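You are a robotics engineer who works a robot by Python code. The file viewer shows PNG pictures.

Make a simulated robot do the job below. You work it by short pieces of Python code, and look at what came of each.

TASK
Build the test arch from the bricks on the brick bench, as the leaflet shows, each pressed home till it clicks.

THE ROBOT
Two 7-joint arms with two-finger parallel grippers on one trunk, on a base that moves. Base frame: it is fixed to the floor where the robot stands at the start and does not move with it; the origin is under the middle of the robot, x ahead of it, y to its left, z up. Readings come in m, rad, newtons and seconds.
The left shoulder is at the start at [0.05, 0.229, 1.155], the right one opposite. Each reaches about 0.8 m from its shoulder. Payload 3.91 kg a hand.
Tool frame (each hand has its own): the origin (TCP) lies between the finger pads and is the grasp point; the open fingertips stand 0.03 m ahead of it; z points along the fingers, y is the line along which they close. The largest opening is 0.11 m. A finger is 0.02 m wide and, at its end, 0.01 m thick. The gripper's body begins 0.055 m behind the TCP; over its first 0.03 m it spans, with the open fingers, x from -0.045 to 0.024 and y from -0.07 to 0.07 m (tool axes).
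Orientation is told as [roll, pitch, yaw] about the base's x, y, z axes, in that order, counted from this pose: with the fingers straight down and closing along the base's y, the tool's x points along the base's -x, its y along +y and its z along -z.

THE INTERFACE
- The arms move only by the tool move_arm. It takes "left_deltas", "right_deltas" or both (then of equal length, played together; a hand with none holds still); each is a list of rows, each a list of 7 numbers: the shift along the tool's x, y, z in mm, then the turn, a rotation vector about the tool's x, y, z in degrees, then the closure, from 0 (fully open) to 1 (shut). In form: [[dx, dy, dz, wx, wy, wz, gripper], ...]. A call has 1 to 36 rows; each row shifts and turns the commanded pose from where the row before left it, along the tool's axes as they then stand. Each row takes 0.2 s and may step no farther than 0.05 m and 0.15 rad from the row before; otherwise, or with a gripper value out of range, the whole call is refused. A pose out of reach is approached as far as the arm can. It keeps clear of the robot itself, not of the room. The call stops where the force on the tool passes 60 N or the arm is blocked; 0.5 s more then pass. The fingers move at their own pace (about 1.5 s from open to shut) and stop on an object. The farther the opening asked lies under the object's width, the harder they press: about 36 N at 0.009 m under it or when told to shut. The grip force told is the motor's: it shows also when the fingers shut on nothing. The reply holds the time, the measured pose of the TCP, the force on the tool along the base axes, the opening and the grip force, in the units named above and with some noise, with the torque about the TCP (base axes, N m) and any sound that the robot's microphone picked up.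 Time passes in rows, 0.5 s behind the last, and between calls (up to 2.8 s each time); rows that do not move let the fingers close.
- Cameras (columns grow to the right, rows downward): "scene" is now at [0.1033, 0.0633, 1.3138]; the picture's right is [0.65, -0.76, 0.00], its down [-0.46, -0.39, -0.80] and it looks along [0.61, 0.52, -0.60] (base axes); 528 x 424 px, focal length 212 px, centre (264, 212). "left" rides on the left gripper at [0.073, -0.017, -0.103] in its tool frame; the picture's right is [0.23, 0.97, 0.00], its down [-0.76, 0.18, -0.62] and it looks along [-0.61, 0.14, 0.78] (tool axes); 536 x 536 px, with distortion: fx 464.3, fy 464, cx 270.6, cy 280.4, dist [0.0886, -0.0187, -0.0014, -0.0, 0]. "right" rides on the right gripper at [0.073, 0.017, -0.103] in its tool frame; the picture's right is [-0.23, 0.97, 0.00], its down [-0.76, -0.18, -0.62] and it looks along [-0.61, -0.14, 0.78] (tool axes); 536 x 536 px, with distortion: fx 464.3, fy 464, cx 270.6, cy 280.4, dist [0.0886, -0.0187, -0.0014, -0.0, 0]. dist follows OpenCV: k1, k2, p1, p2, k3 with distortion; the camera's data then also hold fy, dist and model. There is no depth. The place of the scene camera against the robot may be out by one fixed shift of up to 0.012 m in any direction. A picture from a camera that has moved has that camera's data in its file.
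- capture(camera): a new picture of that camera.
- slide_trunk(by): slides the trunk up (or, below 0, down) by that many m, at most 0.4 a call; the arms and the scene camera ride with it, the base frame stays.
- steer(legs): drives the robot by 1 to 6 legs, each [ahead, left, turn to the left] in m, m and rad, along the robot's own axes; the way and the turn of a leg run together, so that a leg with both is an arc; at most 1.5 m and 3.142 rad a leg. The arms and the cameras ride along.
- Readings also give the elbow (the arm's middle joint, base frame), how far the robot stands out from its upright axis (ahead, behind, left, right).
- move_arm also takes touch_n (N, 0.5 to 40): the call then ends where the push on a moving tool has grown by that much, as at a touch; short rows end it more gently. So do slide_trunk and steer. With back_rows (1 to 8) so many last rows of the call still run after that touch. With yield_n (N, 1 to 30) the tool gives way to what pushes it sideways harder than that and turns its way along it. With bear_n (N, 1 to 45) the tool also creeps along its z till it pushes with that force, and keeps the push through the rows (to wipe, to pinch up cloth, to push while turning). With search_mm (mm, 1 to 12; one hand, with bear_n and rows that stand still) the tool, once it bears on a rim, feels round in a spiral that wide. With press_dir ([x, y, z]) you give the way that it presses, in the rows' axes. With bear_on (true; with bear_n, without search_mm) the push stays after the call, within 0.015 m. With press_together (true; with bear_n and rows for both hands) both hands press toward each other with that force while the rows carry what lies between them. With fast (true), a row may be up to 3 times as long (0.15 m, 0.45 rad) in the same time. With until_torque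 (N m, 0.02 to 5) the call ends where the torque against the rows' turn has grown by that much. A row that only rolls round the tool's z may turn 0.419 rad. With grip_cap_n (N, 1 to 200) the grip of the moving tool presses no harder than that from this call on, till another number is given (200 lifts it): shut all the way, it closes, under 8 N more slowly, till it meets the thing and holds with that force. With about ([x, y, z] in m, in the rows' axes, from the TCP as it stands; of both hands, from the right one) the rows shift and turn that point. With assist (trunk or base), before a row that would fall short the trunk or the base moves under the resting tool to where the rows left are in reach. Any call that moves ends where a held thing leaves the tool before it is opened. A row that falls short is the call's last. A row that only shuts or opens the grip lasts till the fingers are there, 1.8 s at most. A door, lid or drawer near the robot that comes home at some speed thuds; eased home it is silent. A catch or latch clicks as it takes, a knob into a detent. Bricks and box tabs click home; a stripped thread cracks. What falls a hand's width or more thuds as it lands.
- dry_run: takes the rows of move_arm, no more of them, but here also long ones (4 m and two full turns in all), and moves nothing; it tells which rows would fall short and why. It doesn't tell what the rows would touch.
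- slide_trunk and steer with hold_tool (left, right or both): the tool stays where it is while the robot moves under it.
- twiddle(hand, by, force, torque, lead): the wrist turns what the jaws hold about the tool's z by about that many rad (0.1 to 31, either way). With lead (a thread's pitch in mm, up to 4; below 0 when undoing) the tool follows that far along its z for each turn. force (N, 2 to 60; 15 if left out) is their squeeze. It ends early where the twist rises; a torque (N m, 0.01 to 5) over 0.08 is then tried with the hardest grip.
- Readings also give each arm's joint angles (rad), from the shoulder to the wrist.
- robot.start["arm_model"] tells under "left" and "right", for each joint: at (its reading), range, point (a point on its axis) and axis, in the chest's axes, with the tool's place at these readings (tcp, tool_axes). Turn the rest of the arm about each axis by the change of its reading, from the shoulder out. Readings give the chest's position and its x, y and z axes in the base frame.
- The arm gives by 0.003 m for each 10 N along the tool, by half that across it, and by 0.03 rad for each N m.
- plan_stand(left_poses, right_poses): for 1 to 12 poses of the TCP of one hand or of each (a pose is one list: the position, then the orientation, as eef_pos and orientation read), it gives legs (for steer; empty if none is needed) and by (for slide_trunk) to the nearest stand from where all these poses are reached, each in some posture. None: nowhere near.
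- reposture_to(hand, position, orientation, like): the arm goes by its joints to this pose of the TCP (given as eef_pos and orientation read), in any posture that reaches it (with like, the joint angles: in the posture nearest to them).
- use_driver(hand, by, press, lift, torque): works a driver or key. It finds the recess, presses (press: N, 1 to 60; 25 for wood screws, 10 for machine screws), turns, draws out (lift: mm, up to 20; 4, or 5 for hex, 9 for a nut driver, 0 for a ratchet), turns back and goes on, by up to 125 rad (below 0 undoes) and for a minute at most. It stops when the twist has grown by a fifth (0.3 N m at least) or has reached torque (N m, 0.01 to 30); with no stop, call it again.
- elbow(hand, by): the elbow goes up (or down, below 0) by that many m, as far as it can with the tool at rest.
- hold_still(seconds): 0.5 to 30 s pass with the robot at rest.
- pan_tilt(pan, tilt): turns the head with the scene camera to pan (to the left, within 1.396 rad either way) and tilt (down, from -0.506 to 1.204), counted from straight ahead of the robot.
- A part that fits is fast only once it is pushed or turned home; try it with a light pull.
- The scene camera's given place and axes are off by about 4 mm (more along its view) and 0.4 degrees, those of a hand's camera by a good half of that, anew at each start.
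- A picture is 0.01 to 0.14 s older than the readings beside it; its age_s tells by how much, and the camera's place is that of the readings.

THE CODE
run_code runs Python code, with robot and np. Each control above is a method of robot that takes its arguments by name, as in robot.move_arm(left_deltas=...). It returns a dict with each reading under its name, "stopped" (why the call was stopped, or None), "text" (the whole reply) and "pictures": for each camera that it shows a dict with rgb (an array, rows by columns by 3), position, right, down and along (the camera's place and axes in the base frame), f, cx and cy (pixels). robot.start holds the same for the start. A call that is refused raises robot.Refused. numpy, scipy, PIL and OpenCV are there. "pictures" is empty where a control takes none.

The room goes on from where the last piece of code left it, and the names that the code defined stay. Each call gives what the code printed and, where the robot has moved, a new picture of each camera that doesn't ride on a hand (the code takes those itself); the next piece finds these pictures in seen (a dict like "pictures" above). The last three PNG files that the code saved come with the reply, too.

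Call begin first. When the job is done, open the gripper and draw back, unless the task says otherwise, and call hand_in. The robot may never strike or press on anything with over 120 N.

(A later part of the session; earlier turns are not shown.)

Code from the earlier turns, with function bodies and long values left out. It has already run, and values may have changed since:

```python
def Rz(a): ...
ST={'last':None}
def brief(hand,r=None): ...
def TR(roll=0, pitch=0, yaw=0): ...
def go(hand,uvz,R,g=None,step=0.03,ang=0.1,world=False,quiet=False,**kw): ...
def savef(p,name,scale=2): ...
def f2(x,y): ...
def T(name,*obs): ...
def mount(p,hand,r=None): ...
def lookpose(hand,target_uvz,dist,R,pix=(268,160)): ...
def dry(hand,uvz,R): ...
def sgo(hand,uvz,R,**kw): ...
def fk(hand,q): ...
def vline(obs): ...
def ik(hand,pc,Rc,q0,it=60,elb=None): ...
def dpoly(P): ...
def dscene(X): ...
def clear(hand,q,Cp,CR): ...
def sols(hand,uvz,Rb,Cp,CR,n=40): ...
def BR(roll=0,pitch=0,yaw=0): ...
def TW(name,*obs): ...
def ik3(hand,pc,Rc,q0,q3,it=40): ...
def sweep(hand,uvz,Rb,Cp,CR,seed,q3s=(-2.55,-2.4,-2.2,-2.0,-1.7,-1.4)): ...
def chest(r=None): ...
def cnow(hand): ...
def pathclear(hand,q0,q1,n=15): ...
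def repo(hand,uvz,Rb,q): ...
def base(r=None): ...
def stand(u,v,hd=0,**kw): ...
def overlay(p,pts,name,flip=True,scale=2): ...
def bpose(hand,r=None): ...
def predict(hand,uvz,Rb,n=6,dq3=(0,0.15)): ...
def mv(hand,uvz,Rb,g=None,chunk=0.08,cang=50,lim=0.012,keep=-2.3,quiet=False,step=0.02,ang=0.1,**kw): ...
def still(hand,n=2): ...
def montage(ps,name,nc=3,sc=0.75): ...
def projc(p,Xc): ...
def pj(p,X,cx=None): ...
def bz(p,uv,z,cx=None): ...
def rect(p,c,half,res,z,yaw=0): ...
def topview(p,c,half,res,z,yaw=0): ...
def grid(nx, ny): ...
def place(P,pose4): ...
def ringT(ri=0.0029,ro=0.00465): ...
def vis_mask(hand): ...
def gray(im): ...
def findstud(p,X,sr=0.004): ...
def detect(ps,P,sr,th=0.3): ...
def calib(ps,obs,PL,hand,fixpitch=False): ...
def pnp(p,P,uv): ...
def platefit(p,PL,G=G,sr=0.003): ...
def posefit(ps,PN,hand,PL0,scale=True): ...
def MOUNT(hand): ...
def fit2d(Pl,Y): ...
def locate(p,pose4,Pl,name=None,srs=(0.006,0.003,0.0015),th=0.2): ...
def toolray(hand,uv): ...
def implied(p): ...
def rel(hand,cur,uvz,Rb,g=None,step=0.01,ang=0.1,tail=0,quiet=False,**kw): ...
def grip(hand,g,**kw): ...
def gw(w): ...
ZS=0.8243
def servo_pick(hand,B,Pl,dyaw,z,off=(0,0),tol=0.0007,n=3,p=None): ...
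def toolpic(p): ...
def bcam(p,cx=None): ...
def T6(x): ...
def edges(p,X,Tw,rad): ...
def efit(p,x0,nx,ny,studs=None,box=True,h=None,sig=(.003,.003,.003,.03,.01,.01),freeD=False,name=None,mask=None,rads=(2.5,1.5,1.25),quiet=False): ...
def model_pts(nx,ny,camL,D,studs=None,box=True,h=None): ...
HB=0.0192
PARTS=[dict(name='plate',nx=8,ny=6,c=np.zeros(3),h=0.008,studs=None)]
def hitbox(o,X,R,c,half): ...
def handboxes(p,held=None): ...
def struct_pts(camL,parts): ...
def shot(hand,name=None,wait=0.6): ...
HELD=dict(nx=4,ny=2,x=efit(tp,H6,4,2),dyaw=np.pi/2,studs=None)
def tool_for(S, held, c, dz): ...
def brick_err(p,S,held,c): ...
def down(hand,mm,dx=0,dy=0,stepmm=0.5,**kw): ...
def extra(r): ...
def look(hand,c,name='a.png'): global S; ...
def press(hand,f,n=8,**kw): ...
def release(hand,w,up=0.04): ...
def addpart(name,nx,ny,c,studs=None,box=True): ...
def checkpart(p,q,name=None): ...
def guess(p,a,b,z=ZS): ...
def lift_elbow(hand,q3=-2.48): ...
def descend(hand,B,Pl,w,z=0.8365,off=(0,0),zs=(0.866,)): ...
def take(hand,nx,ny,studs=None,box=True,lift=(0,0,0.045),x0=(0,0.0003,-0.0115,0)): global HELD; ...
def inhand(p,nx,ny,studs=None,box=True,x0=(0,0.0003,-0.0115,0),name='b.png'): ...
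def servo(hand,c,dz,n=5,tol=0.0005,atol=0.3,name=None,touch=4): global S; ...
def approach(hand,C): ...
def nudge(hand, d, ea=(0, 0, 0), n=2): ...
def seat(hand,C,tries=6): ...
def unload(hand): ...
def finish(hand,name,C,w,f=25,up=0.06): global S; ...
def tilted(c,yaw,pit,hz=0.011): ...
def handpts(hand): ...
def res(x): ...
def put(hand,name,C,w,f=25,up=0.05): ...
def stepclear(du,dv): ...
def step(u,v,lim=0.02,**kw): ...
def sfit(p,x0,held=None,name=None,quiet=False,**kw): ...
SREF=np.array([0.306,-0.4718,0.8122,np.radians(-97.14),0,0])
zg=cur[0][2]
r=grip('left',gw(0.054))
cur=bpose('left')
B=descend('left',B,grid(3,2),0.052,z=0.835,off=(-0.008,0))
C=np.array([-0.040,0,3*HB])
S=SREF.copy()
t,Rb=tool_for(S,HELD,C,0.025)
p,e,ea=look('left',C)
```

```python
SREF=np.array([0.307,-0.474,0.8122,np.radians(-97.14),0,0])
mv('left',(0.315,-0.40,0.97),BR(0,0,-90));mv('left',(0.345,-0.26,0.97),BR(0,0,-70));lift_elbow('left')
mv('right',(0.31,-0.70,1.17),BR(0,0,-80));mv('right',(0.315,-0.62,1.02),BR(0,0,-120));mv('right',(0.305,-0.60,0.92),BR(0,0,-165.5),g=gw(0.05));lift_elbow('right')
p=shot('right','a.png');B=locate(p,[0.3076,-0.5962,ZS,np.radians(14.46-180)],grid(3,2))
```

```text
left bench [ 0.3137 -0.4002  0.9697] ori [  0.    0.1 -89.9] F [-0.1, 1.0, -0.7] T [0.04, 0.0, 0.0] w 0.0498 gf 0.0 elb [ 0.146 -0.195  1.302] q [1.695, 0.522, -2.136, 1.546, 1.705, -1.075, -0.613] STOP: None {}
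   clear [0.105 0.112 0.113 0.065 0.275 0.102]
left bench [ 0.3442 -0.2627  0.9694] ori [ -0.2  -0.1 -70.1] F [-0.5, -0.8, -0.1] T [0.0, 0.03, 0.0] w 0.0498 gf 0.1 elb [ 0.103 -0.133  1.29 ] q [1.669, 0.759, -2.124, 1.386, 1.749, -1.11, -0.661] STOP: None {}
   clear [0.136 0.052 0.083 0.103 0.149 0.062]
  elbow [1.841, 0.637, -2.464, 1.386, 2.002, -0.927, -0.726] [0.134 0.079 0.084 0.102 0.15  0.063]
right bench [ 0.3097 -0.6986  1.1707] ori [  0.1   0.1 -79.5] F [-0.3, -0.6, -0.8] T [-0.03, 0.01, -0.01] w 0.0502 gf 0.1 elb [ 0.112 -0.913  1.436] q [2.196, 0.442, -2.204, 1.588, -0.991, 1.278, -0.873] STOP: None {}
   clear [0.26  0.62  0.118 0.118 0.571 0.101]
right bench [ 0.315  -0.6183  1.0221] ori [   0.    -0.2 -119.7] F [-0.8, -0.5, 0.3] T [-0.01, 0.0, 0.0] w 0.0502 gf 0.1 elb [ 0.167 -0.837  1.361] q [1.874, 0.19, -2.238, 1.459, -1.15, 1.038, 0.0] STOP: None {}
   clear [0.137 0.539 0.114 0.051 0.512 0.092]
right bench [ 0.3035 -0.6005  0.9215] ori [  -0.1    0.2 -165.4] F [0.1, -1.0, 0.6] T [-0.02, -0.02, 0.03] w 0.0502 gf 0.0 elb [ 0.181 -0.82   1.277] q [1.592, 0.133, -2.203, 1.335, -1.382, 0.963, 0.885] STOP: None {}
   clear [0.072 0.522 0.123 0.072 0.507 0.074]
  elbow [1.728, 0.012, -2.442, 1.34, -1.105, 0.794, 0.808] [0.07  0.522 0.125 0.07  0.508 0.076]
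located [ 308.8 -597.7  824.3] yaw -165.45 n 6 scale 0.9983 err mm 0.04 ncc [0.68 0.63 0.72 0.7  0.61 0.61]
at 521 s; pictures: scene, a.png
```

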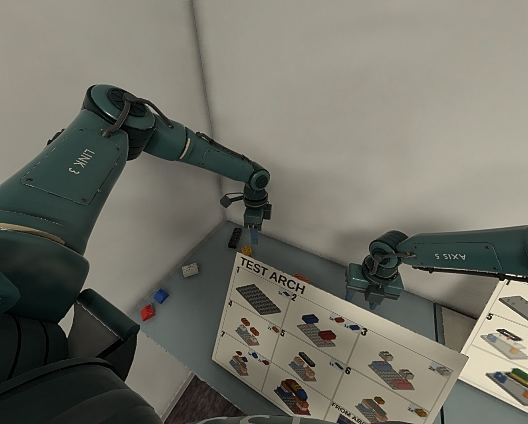

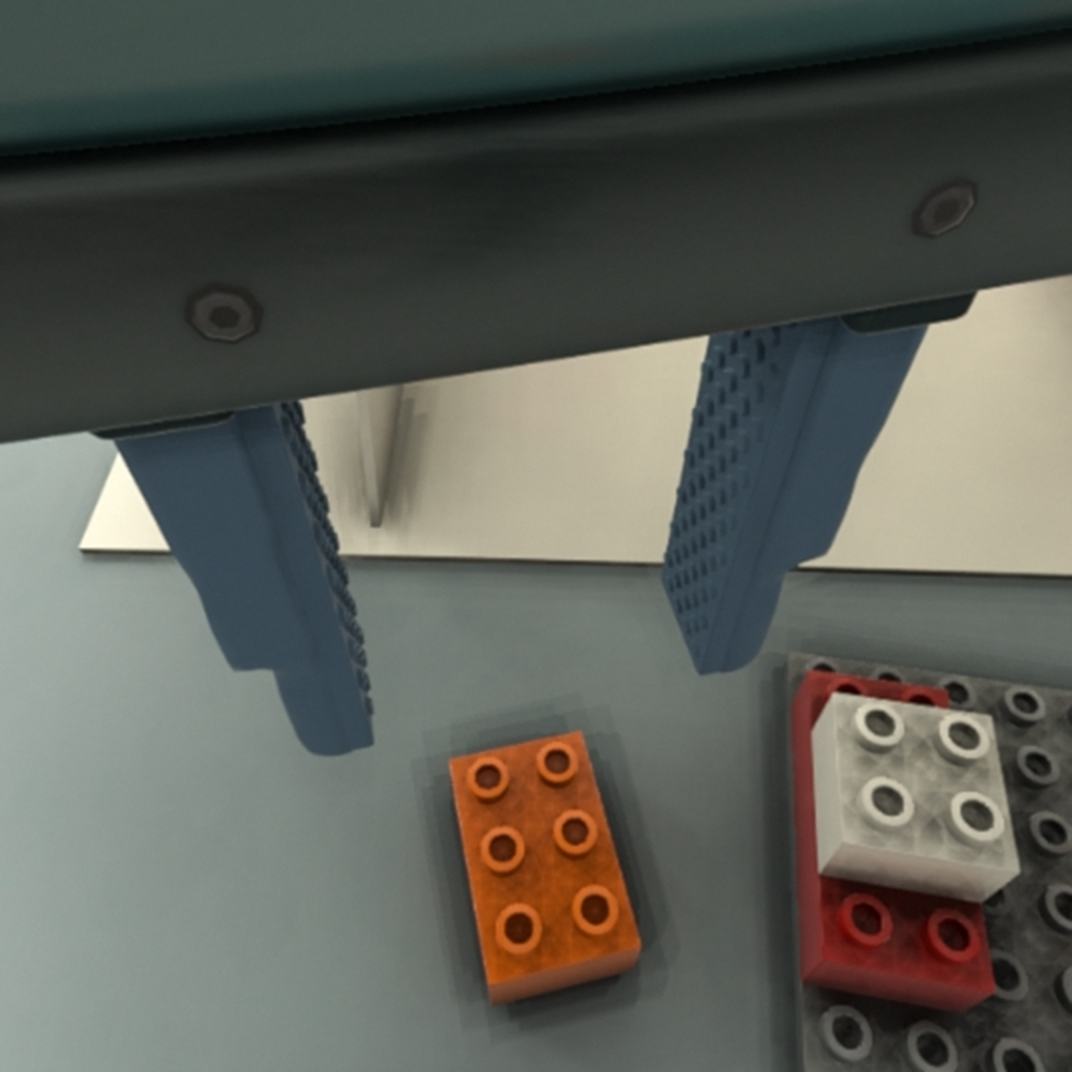

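```python
B=descend('right',B,grid(3,2),0.048,z=0.835,off=(0.008,0))
p=take('right',3,2,lift=(0,-0.005,0.08),x0=(-0.008,0,-0.010,0))
C=np.array([0.040,0,3*HB]);S=SREF.copy();t,Rb=tool_for(S,HELD,C,0.025)
mv('right',(0.305,-0.59,0.925),BR(0,0,-110));mv('right',t+[0,0,0.015],Rb);lift_elbow('right');mv('right',t,Rb)
p,e,ea=look('right',C)
```

```text
right bench [ 0.3016 -0.6006  0.8633] ori [   0.     0.1 -165.8] F [0.2, -0.3, -0.7] T [-0.02, 0.04, 0.02] w 0.0486 gf 0.0 elb [ 0.178 -0.795  1.249] q [1.503, 0.049, -2.33, 1.201, -1.321, 0.84, 0.84] STOP: None {}
   clear [0.054 0.524 0.125 0.089 0.51  0.076]
located [ 307.9 -595.9  824.3] yaw -165.63 n 6 scale 1.0066 err mm 0.13 ncc [0.68 0.68 0.66 0.63 0.53 0.53]
  err [ 0.   3.3 -0.9] [-0.13  0.03  0.2 ]
pred True [0.028 0.521 0.126 0.09  0.507 0.077]
located [ 308.5 -595.9  824.3] yaw -165.52 n 6 scale 1.0004 err mm 0.03 ncc [0.68 0.67 0.67 0.63 0.54 0.52]
  err [  1.4  -0.5 -28.2] [-0.18  0.2  -0.29]
located [ 307.5 -596.2  824.3] yaw -165.57 n 6 scale 1.01 err mm 0.19 ncc [0.66 0.67 0.6  0.6  0.53 0.52]
  err [-0.9 -0.4 -2.2] [ 0.22 -0.37  0.15]
located [ 308.9 -595.8  824.3] yaw -165.53 n 6 scale 1.0051 err mm 0.12 ncc [0.66 0.65 0.61 0.63 0.54 0.51]
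  err [ 1.2 -0.6  1.2] [0.34 0.29 0.18]
[0.031 0.521 0.126 0.102 0.507 0.077]
right bench [ 0.3    -0.5997  0.8354] ori [   0.     0.1 -165.3] F [0.5, 0.6, -0.4] T [0.01, 0.0, -0.02] w 0.0306 gf 36.2 elb [ 0.17  -0.802  1.207] q [1.358, 0.075, -2.189, 1.114, -1.487, 0.909, 0.824] STOP: None {}
right bench [ 0.3011 -0.6056  0.9145] ori [  -0.1    0.1 -165.3] F [-0.7, -0.1, 0.2] T [0.0, 0.02, 0.03] w 0.0306 gf 36.1 elb [ 0.176 -0.829  1.264] q [1.539, 0.169, -2.142, 1.339, -1.457, 1.002, 0.888] STOP: None {}
located [ -9.   -0.2 -10. ] yaw -0.0 n 6 scale 1.0007 err mm 0.1 ncc [0.57 0.56 0.68 0.72 0.35 0.34]
efit [-9.09 -0.21 -9.93] [ 0.  0. -0.] n 191 / 192 rms 0.32 {}
efit [ -8.76  -0.28 -10.42] [ 0.02  0.   -0.  ] n 311 / 332 rms 0.35 {}
right bench [ 0.305  -0.5888  0.9278] ori [   0.1   -0.1 -110. ] F [0.0, -0.1, -0.3] T [0.03, 0.0, 0.01] w 0.0306 gf 36.1 elb [ 0.179 -0.81   1.28 ] q [1.616, 0.108, -2.196, 1.325, -1.347, 0.988, -0.086] STOP: None {}
   clear [0.074 0.512 0.123 0.051 0.476 0.109]
right bench [ 0.3015 -0.5231  0.9235] ori [ -0.2   0.  -96.8] F [-0.8, 0.4, 0.3] T [0.0, 0.01, 0.02] w 0.0306 gf 35.8 elb [ 0.177 -0.746  1.27 ] q [1.588, -0.098, -2.227, 1.143, -1.237, 0.991, -0.314] STOP: None {}
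   clear [0.069 0.446 0.127 0.056 0.401 0.115]
  elbow [1.691, -0.201, -2.449, 1.14, -0.955, 0.852, -0.401] [0.07  0.446 0.126 0.057 0.402 0.113]
right bench [ 0.2986 -0.5213  0.902 ] ori [ -0.2   0.1 -97.3] F [0.3, 0.7, 0.4] T [-0.01, 0.0, 0.01] w 0.0306 gf 36.1 elb [ 0.17  -0.717  1.282] q [1.632, -0.202, -2.435, 1.101, -1.007, 0.853, -0.38] STOP: None {}
   clear [0.063 0.444 0.127 0.064 0.4   0.115]
  brick err [ 0.46 -1.78 23.51] [-0.11  0.28 -0.4 ] fit [636.   646.     0.33] S [ 306.  -472.1  813.5] -97.05 F [0.2, -0.1, -0.1]
at 544 s; pictures: scene, b.png, a.png
```

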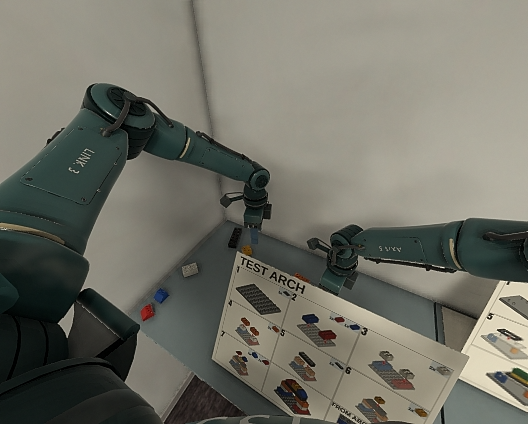

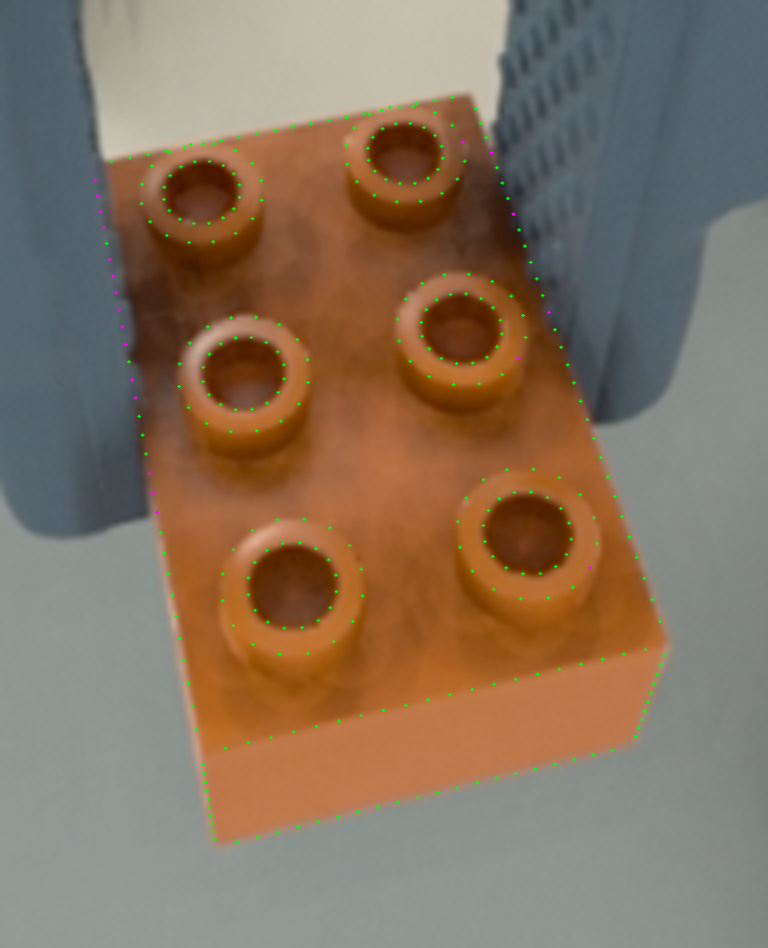

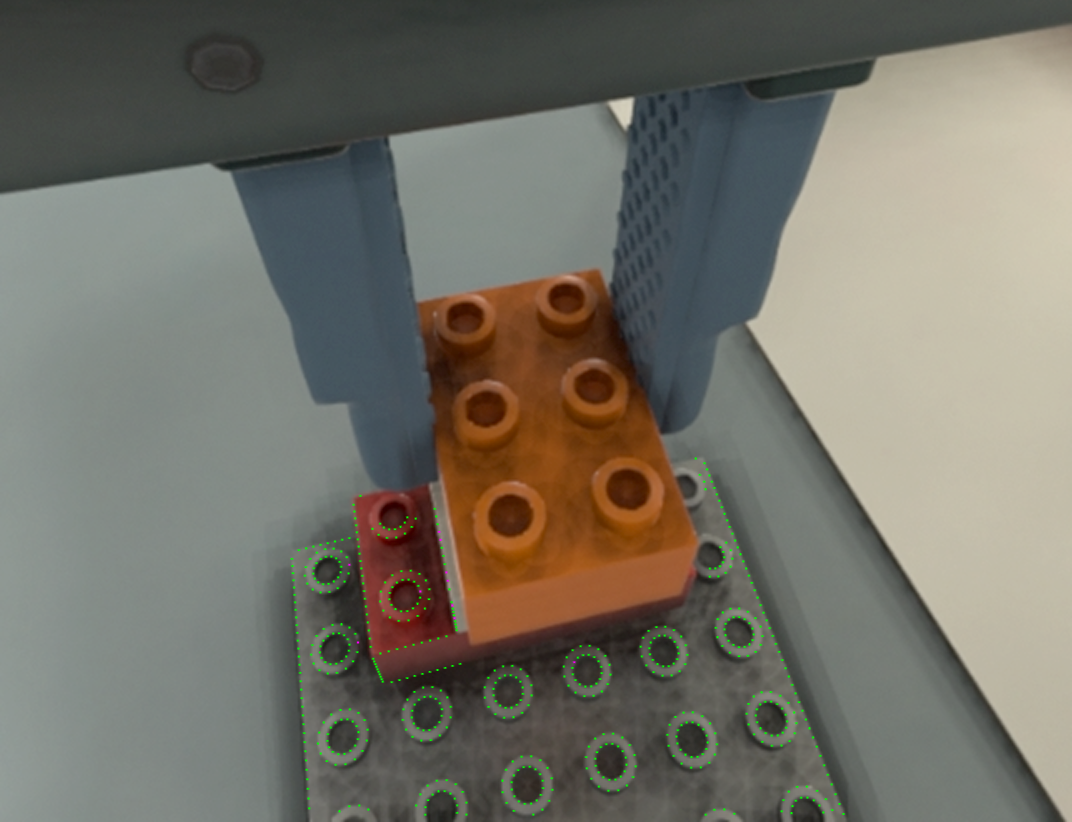

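```python
def finish(hand,name,C,w,f=25,up=0.06):
    global S
    r=press(hand,f);p,e,ea=look(hand,C)
    if 'click' not in str(r.get('heard','')) or abs(e[2])>0.0012: print('NO CLICK / not home');return False
    release(hand,w,up);p=shot(hand)
    addpart(name,HELD['nx'],HELD['ny'],C,HELD['studs'],HELD.get('box',True));S=sfit(p,S,None,name='a.png');checkpart(p,PARTS[-1]);return True
put('right','orangeR',C,0.05)
```

```text
brick err [ 0.48 -1.76 23.49] [-0.09  0.28 -0.41] fit [644.   648.     0.33] S [ 306.1 -472.1  813.6] -97.05 cl 0.064
  brick err [ 0.42  1.18 14.19] [ 0.01 -0.32  0.02] fit [661.   669.     0.32] S [ 306.1 -474.1  812.6] -97.06 cl 0.063
  brick err [ 0.39  1.09 14.22] [ 0.01 -0.33  0.03] fit [660.   668.     0.32] S [ 306.1 -474.1  812.5] -97.06 cl 0.063
  brick err [ 1.33 -0.47  6.03] [-0.06  0.07  0.09] fit [647.   650.     0.34] S [ 306.7 -473.4  812.5] -97.05 cl 0.06
  brick err [ 0.42 -0.42  6.76] [-0.03  0.14  0.11] fit [638.   643.     0.33] S [ 306.7 -474.2  812.1] -97.03 cl 0.06
  brick err [ 0.42 -0.37  6.83] [-0.02  0.15  0.11] fit [638.   643.     0.33] S [ 306.7 -474.2  812. ] -97.03 F [-0.4, 0.6, -0.5]
  brick err [-0.15 -0.08  3.34] [-0.01  0.12 -0.03] fit [650.   656.     0.34] S [ 306.7 -473.8  812.1] -96.97 F [0.0, 0.4, 2.4]
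seated True
right bench [ 0.3005 -0.5218  0.8783] ori [ -0.1  -0.1 -97. ] F [-4.2, -4.9, 26.7] T [-0.15, 0.13, 0.03] w 0.0306 gf 35.5 elb [ 0.172 -0.744  1.226] q [1.438, -0.113, -2.173, 1.014, -1.354, 1.007, -0.34] STOP: None {'heard': 'click'}
   >> heard: click
  brick err [-0.15  0.01 -0.16] [-0.05  0.13 -0.09] fit [637.   646.     0.34] S [ 305.6 -474.2  812.8] -96.89 F [-3.1, -5.5, 25.8]
  Fz 26.3
  Fz 9.7
  Fz 3.1
right bench [ 0.3008 -0.5218  0.8786] ori [ -0.1  -0.1 -96.8] F [0.8, 0.2, 0.0] T [0.01, 0.02, -0.02] w 0.0505 gf 0.0 elb [ 0.173 -0.744  1.227] q [1.445, -0.108, -2.173, 1.031, -1.36, 1.004, -0.332] STOP: None {}
right bench [ 0.3015 -0.5234  0.9285] ori [ -0.1  -0.1 -96.8] F [-0.8, 0.4, 0.3] T [0.0, -0.01, -0.01] w 0.0505 gf 0.0 elb [ 0.18  -0.76   1.262] q [1.555, -0.061, -2.133, 1.154, -1.337, 1.056, -0.291] STOP: None {}
sfit [ 307.92 -474.08  812.29] [-96.84   0.06  -0.15] [930.   974.     0.39]
orangeR offset mm [ 0.02 -0.02 -0.14] deg [-0.11 -0.11  0.31]
at 563 s; pictures: scene, a.png
```

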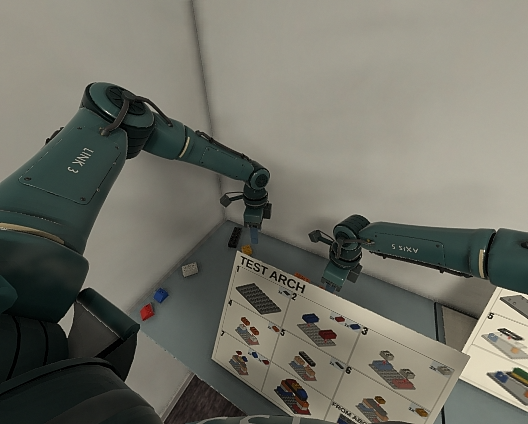

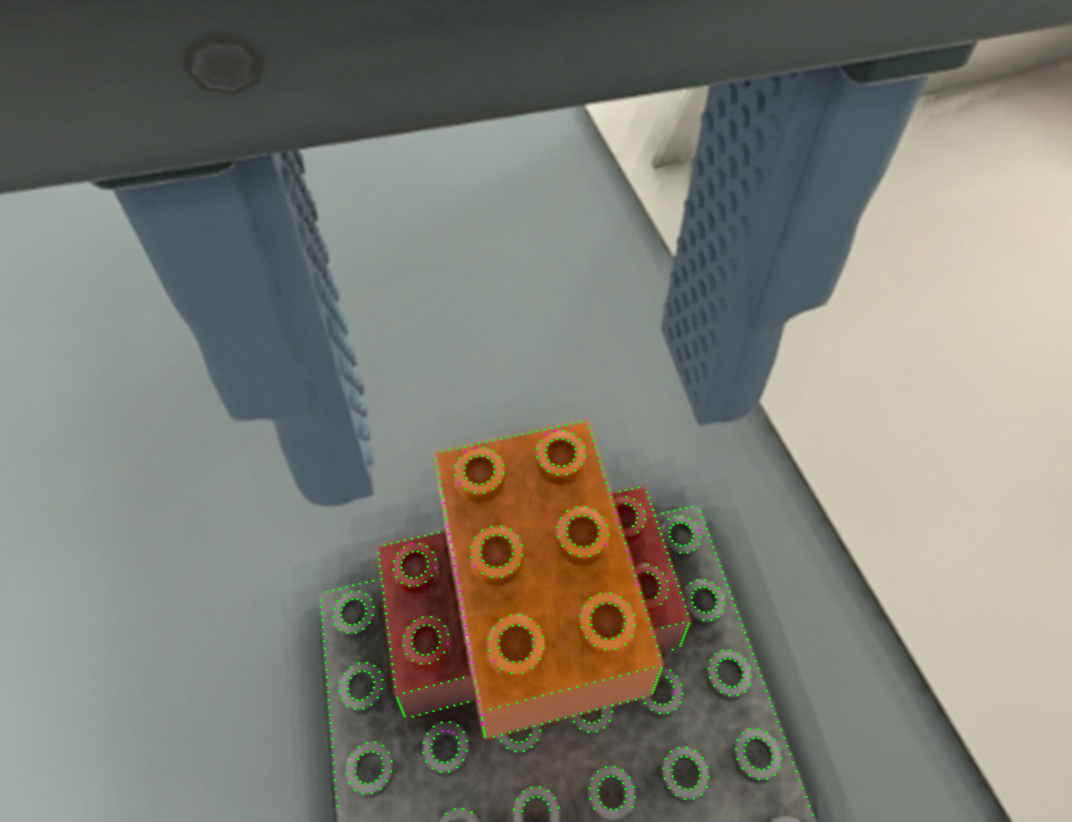

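```python
SREF=np.array([0.307,-0.474,0.8122,np.radians(-96.9),0,0])
mv('right',(0.31,-0.60,1.02),BR(0,0,-90));mv('right',(0.31,-0.70,1.17),BR(0,0,-70));mv('right',(0.20,-0.85,1.20),BR(0,0,-50))
mv('left',(0.365,-0.19,0.93),BR(0,0,0),g=gw(0.05));lift_elbow('left');mv('left',(0.372,-0.145,0.90),BR(0,0,19.7));lift_elbow('left')
p=shot('left','a.png');B=locate(p,[0.3998,-0.1291,ZS,np.radians(19.7)],grid(6,2),'b.png');BY=locate(p,[0.3653,-0.2038,ZS,np.radians(-42.3)],grid(2,2))
Cp,CR=chest()
for o in (0,-0.015,-0.03):
    print(o);sweep('left',(B[:3]+Rz(B[3])@[o,0,0.012]),BR(0,0,19.7),Cp,CR,ST['last']['left_joint angles'],(-2.4,-2.1))
```

```text
right bench [ 0.3106 -0.5995  1.0189] ori [  0.1   0.2 -90.1] F [-0.7, 0.6, 0.0] T [-0.02, -0.02, 0.01] w 0.0505 gf 0.2 elb [ 0.168 -0.824  1.354] q [1.864, 0.148, -2.227, 1.44, -1.145, 1.033, -0.487] STOP: None {}
   clear [0.133 0.523 0.118 0.059 0.476 0.108]
right bench [ 0.3083 -0.6983  1.1702] ori [  0.2   0.1 -70.1] F [-0.3, 0.2, 0.6] T [0.02, 0.02, -0.01] w 0.0505 gf 0.0 elb [ 0.107 -0.913  1.438] q [2.197, 0.443, -2.21, 1.592, -0.991, 1.271, -1.04] STOP: None {}
   clear [0.261 0.622 0.12  0.119 0.573 0.098]
right bench [ 0.1996 -0.8519  1.2008] ori [  0.1   0.1 -50. ] F [-0.5, 0.3, -1.2] T [0.03, 0.03, -0.03] w 0.0505 gf 0.0 elb [-0.018 -1.066  1.385] q [2.396, 1.1, -2.166, 2.042, -1.189, 1.562, -1.435] STOP: None {}
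   clear [0.279 0.711 0.228 0.144 0.734 0.205]
left bench [ 0.3634 -0.1892  0.929 ] ori [-0.2  0.2  0.3] F [-0.5, -0.5, -0.7] T [0.0, -0.01, -0.03] w 0.0498 gf 0.1 elb [ 0.105 -0.134  1.26 ] q [1.562, 0.768, -2.122, 1.121, 1.834, -1.073, 0.288] STOP: None {}
   clear [0.156 0.049 0.063 0.124 0.1   0.073]
  elbow [1.702, 0.681, -2.431, 1.122, 2.084, -0.946, 0.225] [0.161 0.067 0.062 0.124 0.101 0.072]
left bench [ 0.3708 -0.1419  0.9003] ori [ 0.1  0.3 19.7] F [-0.4, -0.2, -0.5] T [0.01, -0.01, 0.05] w 0.0498 gf 0.0 elb [ 0.111 -0.143  1.236] q [1.454, 0.719, -2.138, 0.866, 1.955, -1.037, 0.408] STOP: None {}
   clear [0.163 0.058 0.055 0.158 0.043 0.05 ]
  elbow [1.56, 0.653, -2.429, 0.873, 2.21, -0.944, 0.349] [0.164 0.065 0.054 0.159 0.044 0.048]
located [ 402.4 -125.8  824.3] yaw 19.16 n 12 scale 1.0019 err mm 0.1 ncc [0.53 0.46 0.48 0.48 0.5  0.49 0.54 0.53 0.57 0.55 0.45 0.42]
located [ 366.6 -202.2  824.3] yaw -41.97 n 2 scale 1.0027 err mm 0.02 ncc [0.61 0.59]
0
    -2.4 None
    -2.1 None
-0.015
    [0.07  0.053 0.039 0.199 0.032 0.033] [ 1.23  0.43 -2.4   0.27  2.48 -1.04  0.06] [ 0.14 -0.22  1.16]
    [0.07  0.053 0.039 0.199 0.032 0.033] [ 1.19  0.45 -2.1   0.26  2.18 -1.07  0.09] [ 0.13 -0.22  1.16]
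-0.03
    [0.111 0.058 0.053 0.187 0.037 0.047] [ 1.33  0.54 -2.4   0.58  2.35 -0.92  0.19] [ 0.13 -0.19  1.2 ]
    [0.112 0.058 0.053 0.187 0.037 0.047] [ 1.26  0.59 -2.1   0.58  2.06 -0.99  0.25] [ 0.12 -0.18  1.18]
at 588 s; pictures: scene, a.png, b.png
```

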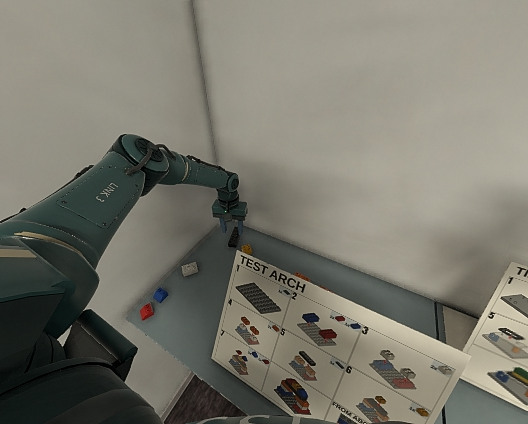

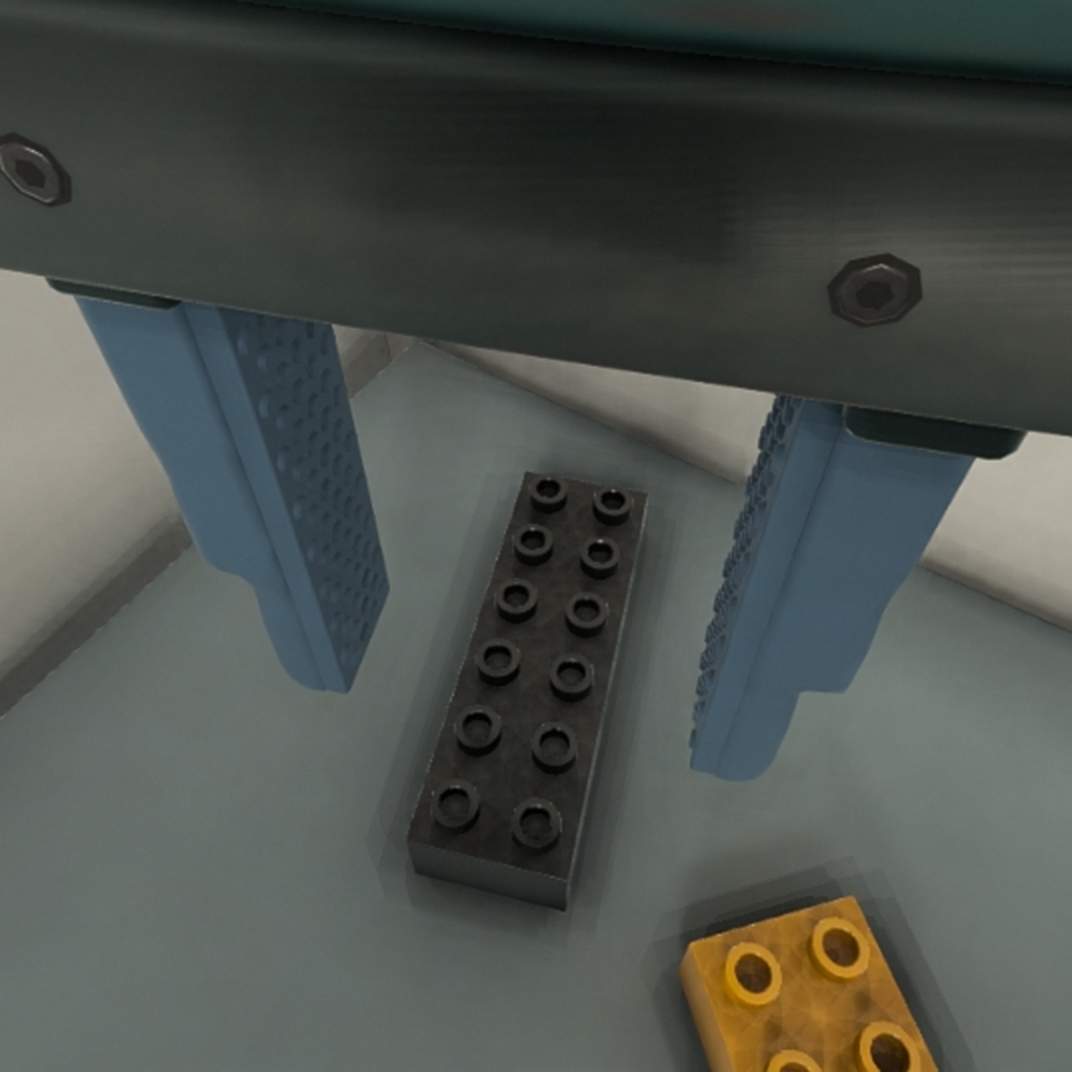

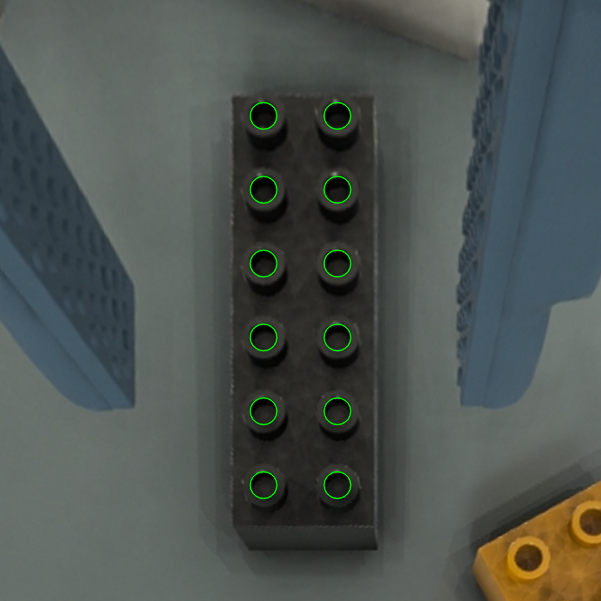

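```python
B=descend('left',B,grid(6,2),0.047,z=0.835,off=(-0.027,0))
r=grip('left',1.0);cur=bpose('left');zg=cur[0][2];rel('left',cur,cur[0]+[-0.003,-0.002,0.055],cur[1],step=0.006)
p=shot('left','b.png')
mv('left',(0.345,-0.22,0.90),BR(0,0,-5));mv('left',(0.326,-0.283,0.89),BR(0,0,-45));lift_elbow('left')
mv('left',(0.326,-0.283,zg+0.008),BR(0,0,-45))
cur=bpose('left');r=rel('left',cur,cur[0]+[0,0,-0.014],cur[1],step=0.001,touch_n=3);extra(r)
p=shot('left','a.png')
```

```text
left bench [ 0.3775 -0.1345  0.8646] ori [ 0.2 -0.5 19.2] F [0.1, 0.6, 0.3] T [-0.01, -0.03, -0.02] w 0.0467 gf 0.0 elb [ 0.124 -0.169  1.216] q [1.374, 0.611, -2.264, 0.67, 2.157, -0.96, 0.267] STOP: None {}
   clear [0.138 0.056 0.052 0.178 0.034 0.046]
located [ 402.1 -125.5  824.3] yaw 19.05 n 12 scale 1.0053 err mm 0.23 ncc [0.48 0.42 0.41 0.38 0.49 0.47 0.56 0.53 0.59 0.59 0.43 0.39]
  err [ 1.1  0.8 -2.4] [-0.28  0.41 -0.07]
pred True [0.098 0.056 0.049 0.182 0.035 0.043]
located [ 401.5 -125.1  824.3] yaw 19.03 n 12 scale 1.0076 err mm 0.37 ncc [0.52 0.46 0.41 0.37 0.47 0.47 0.55 0.52 0.58 0.57 0.42 0.39]
  err [  0.2   0.3 -28. ] [-0.1  -0.11 -0.11]
located [ 403.3 -124.7  824.3] yaw 19.09 n 8 scale 1.0119 err mm 0.3 ncc [0.59 0.44 0.4  0.4  0.5  0.48 0.56 0.54]
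  err [-0.3 -0.6  1. ] [ 0.14  0.03 -0.04]
[0.096 0.054 0.05  0.191 0.034 0.045]
left bench [ 0.3777 -0.1343  0.8344] ori [-0.3  0.2 19.1] F [0.2, -0.7, 0.3] T [-0.03, 0.01, 0.0] w 0.0306 gf 36.3 elb [ 0.128 -0.194  1.176] q [1.234, 0.527, -2.147, 0.442, 2.166, -1.004, 0.155] STOP: None {}
left bench [ 0.3748 -0.1362  0.8891] ori [-0.3  0.2 19.1] F [0.4, 0.1, -1.2] T [0.01, -0.01, 0.03] w 0.0306 gf 35.9 elb [ 0.116 -0.151  1.229] q [1.403, 0.684, -2.129, 0.773, 1.995, -1.025, 0.337] STOP: None {}
left bench [ 0.3445 -0.2208  0.9011] ori [-0.2  0.1 -4.9] F [-0.4, 0.2, -0.4] T [-0.02, 0.01, -0.02] w 0.0306 gf 35.8 elb [ 0.118 -0.153  1.279] q [1.63, 0.674, -2.395, 1.213, 1.965, -0.867, 0.284] STOP: None {}
   clear [0.126 0.07  0.081 0.103 0.131 0.09 ]
left bench [ 0.3284 -0.2831  0.8876] ori [  0.    0.3 -45.1] F [0.1, -0.3, -0.9] T [0.02, 0.0, 0.02] w 0.0306 gf 35.8 elb [ 0.116 -0.15   1.246] q [1.496, 0.691, -2.124, 1.347, 1.653, -0.976, -0.145] STOP: None {}
   clear [0.082 0.068 0.099 0.098 0.195 0.078]
  elbow [1.672, 0.56, -2.482, 1.344, 1.939, -0.777, -0.202] [0.087 0.098 0.099 0.098 0.194 0.078]
left bench [ 0.3252 -0.2804  0.8425] ori [  0.2   0.2 -45.1] F [-0.5, 0.7, 0.1] T [0.01, 0.03, -0.01] w 0.0306 gf 36.1 elb [ 0.133 -0.173  1.238] q [1.456, 0.595, -2.278, 1.229, 1.766, -0.817, -0.195] STOP: None {}
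   clear [0.068 0.091 0.101 0.116 0.192 0.08 ]
left bench [ 0.3248 -0.2821  0.8346] ori [  0.1   0.1 -45.1] F [0.7, 1.3, 0.0] T [0.03, -0.03, 0.0] w 0.0306 gf 36.6 elb [ 0.125 -0.173  1.219] q [1.386, 0.616, -2.171, 1.21, 1.684, -0.859, -0.188] STOP: stopped in row 14 (left hand): the force on the tool changed by as much as was asked; the commanded pose now lies on the row's line, as far along as the tool got {}
   >> stopped in row 14 (left hand): the force on the tool changed by as much as was asked; the commanded pose now lies on the row's line, as far along as the tool got
at 610 s; pictures: scene, b.png, a.png
```

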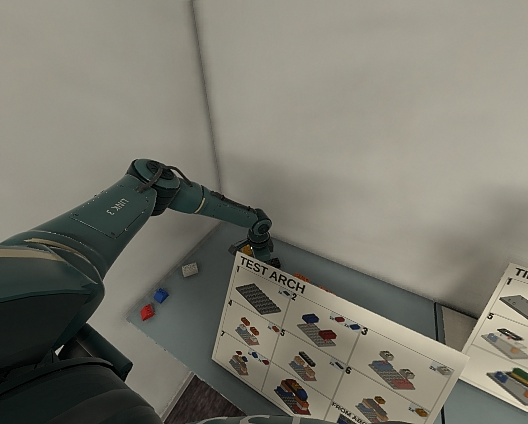

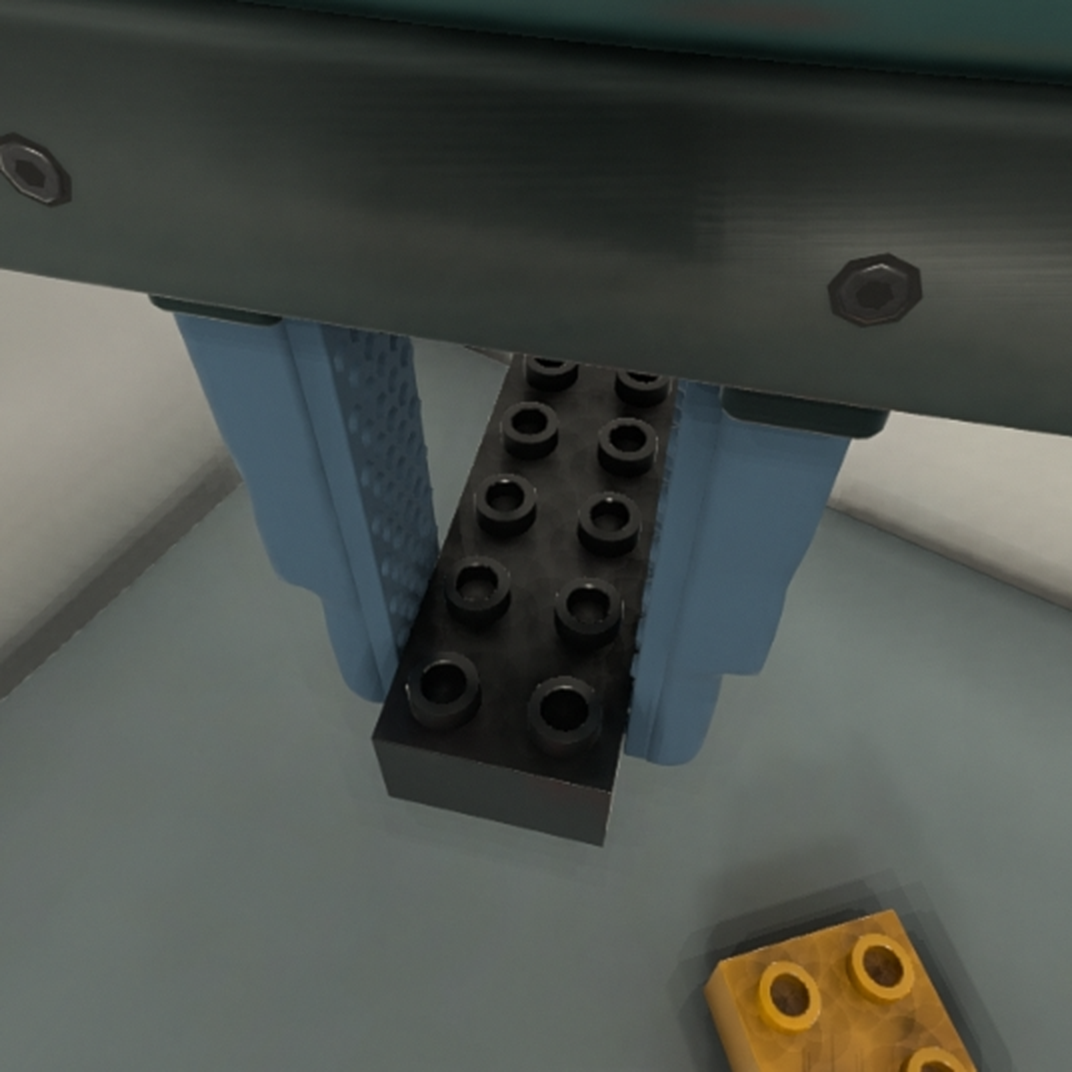

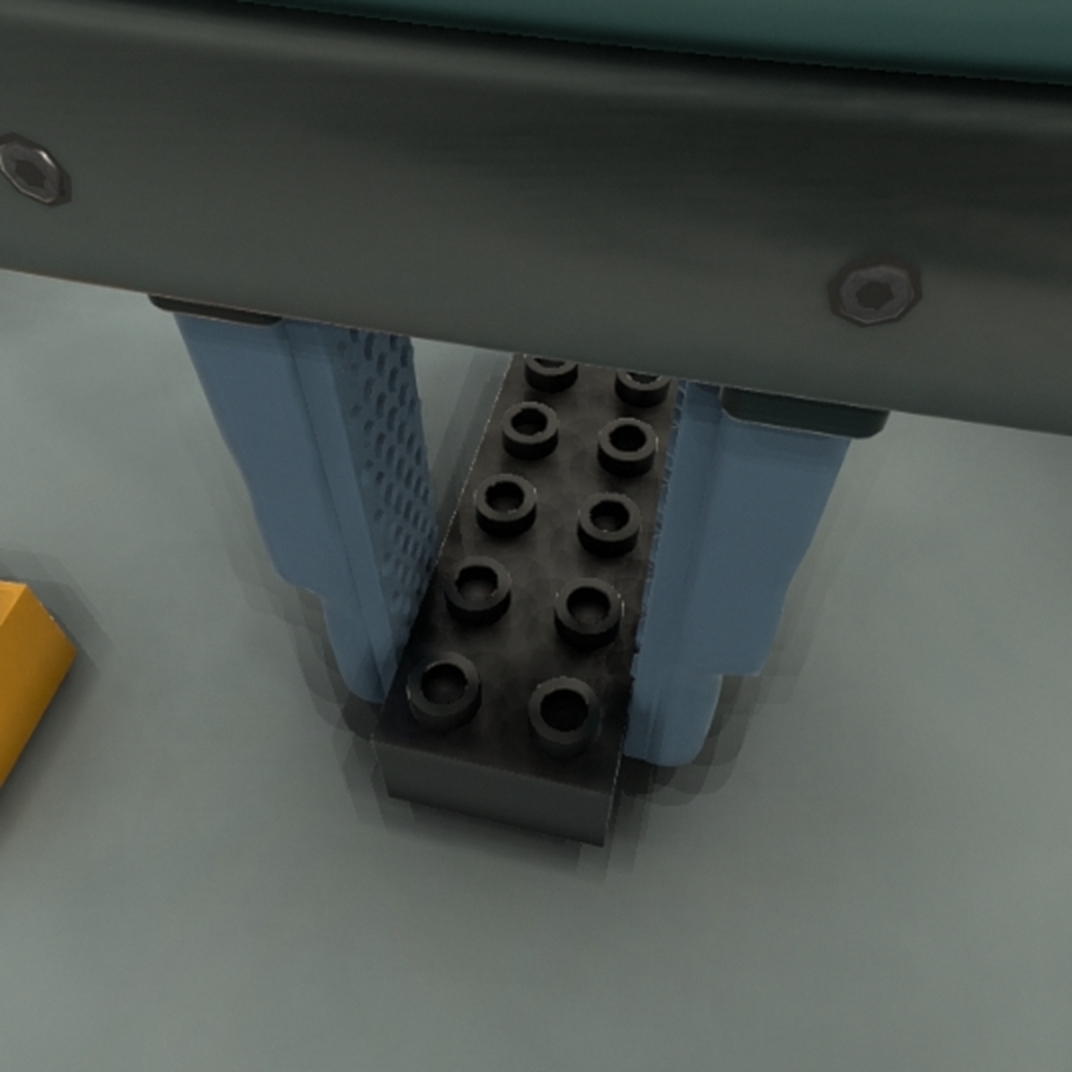

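```python
r=grip('left',gw(0.052));cur=bpose('left');rel('left',cur,cur[0]+[0,0,0.045],cur[1],step=0.006)
B=np.r_[np.array([0.3248,-0.2821])+0.027*np.array([0.707,-0.707]),ZS,np.radians(-45.1)]
lift_elbow('left');p=shot('left');B=locate(p,B,grid(6,2))
B=descend('left',B,grid(6,2),0.052,z=0.835)
p=take('left',6,2,lift=(0,0,0.10),x0=(0,0,-0.010,0))
C=np.array([0,0,4*HB]);S=SREF.copy();t,Rb=tool_for(S,HELD,C,0.025)
mv('left',(0.33,-0.36,0.945),BR(0,0,-85));mv('left',t+[0,0,0.015],Rb);lift_elbow('left');mv('left',t,Rb)
p,e,ea=look('left',C)
```

```text
left bench [ 0.3249 -0.2821  0.8346] ori [  0.1   0.1 -45.1] F [-0.1, -0.1, -0.7] T [-0.01, -0.01, -0.02] w 0.0517 gf 0.0 elb [ 0.125 -0.173  1.219] q [1.386, 0.616, -2.171, 1.21, 1.684, -0.859, -0.188] STOP: None {}
left bench [ 0.3236 -0.2819  0.8807] ori [  0.2   0.1 -45.1] F [0.6, -0.3, 0.9] T [-0.01, -0.01, 0.01] w 0.0517 gf 0.1 elb [ 0.117 -0.152  1.246] q [1.491, 0.682, -2.155, 1.339, 1.663, -0.939, -0.143] STOP: None {}
  elbow [1.627, 0.574, -2.447, 1.33, 1.895, -0.775, -0.192] [0.083 0.095 0.102 0.1   0.193 0.08 ]
located [ 342.4 -300.1  824.3] yaw -45.34 n 12 scale 1.0026 err mm 0.14 ncc [0.5  0.43 0.38 0.38 0.44 0.46 0.48 0.51 0.53 0.54 0.4  0.37]
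left bench [ 0.3413 -0.2993  0.8664] ori [ -0.1   0.1 -45.1] F [0.0, -0.8, -0.2] T [0.0, -0.01, 0.0] w 0.0517 gf 0.0 elb [ 0.141 -0.188  1.251] q [1.522, 0.543, -2.306, 1.223, 1.836, -0.852, -0.195] STOP: None {}
   clear [0.077 0.104 0.086 0.109 0.21  0.065]
located [ 342.8 -299.6  824.3] yaw -45.4 n 12 scale 0.9973 err mm 0.18 ncc [0.73 0.68 0.69 0.56 0.36 0.35 0.41 0.43 0.47 0.48 0.41 0.39]
  err [ 2.3 -0.2 -2.5] [-0.12  0.01 -0.26]
pred True [0.058 0.106 0.083 0.115 0.21  0.061]
located [ 344.3 -299.4  824.3] yaw -45.41 n 12 scale 1.0082 err mm 0.3 ncc [0.74 0.68 0.72 0.61 0.38 0.37 0.4  0.43 0.46 0.48 0.38 0.4 ]
  err [ -0.1  -0.3 -29.3] [-0.03  0.06  0.22]
located [ 343.3 -299.4  824.3] yaw -45.32 n 12 scale 1.0041 err mm 0.15 ncc [0.63 0.62 0.7  0.65 0.44 0.36 0.43 0.45 0.49 0.52 0.38 0.35]
  err [-0.4  1.2  1.6] [ 0.05  0.04 -0.23]
located [ 342.8 -298.7  824.3] yaw -45.31 n 12 scale 1.0021 err mm 0.1 ncc [0.66 0.64 0.71 0.63 0.42 0.37 0.41 0.43 0.51 0.51 0.37 0.36]
  err [-0.8 -0.2  0.3] [-0.05  0.02  0.27]
[0.06  0.105 0.083 0.126 0.21  0.061]
left bench [ 0.3423 -0.2993  0.8348] ori [  0.    0.  -45.7] F [-0.1, 0.7, -1.2] T [0.01, 0.02, 0.04] w 0.0304 gf 36.0 elb [ 0.135 -0.187  1.209] q [1.368, 0.552, -2.129, 1.124, 1.709, -0.901, -0.223] STOP: None {}
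left bench [ 0.3436 -0.2981  0.9363] ori [  0.    0.  -45.7] F [-0.2, 0.0, 0.0] T [0.01, 0.02, -0.02] w 0.0304 gf 35.9 elb [ 0.123 -0.156  1.272] q [1.562, 0.67, -2.087, 1.347, 1.689, -1.061, -0.15] STOP: None {}
located [  0.5   0.2 -10. ] yaw -0.3 n 12 scale 1.0002 err mm 0.14 ncc [0.65 0.67 0.68 0.72 0.45 0.41 0.43 0.47 0.52 0.53 0.33 0.3 ]
efit [  0.52   0.24 -10.06] [-0.26 -0.   -0.  ] n 372 / 384 rms 0.4 {}
efit [  0.64   0.28 -10.24] [-0.29  0.   -0.01] n 543 / 584 rms 0.4 {}
left bench [ 0.3312 -0.3609  0.9446] ori [ -0.2  -0.1 -84.9] F [0.4, 0.2, 0.0] T [0.0, -0.03, 0.01] w 0.0304 gf 36.1 elb [ 0.138 -0.179  1.278] q [1.623, 0.578, -2.121, 1.449, 1.691, -1.061, -0.66] STOP: None {}
   clear [0.101 0.097 0.096 0.08  0.236 0.082]
left bench [ 0.3066 -0.4742  0.9389] ori [  0.1  -0.1 -96.8] F [0.6, -0.3, 0.1] T [-0.02, 0.0, 0.04] w 0.0304 gf 36.5 elb [ 0.166 -0.259  1.286] q [1.641, 0.304, -2.171, 1.457, 1.723, -1.005, -0.602] STOP: None {}
   clear [0.082 0.174 0.12  0.055 0.347 0.107]
  elbow [1.812, 0.152, -2.468, 1.461, 2.032, -0.787, -0.689] [0.08  0.218 0.122 0.053 0.348 0.11 ]
left bench [ 0.3068 -0.4735  0.9245] ori [  0.   -0.1 -96.7] F [0.8, 0.1, -0.9] T [0.03, -0.05, 0.01] w 0.0304 gf 35.7 elb [ 0.176 -0.296  1.318] q [1.749, 0.168, -2.435, 1.431, 1.963, -0.798, -0.67] STOP: None {}
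   clear [0.075 0.214 0.121 0.061 0.348 0.108]
  brick err [ 1.   -1.28 24.19] [ 0.11 -0.11 -0.01] fit [330.   339.     0.28] S [ 307.3 -474.   812.8] -96.94 F [0.2, -0.4, -0.4]
at 636 s; pictures: scene, b.png, a.png
```

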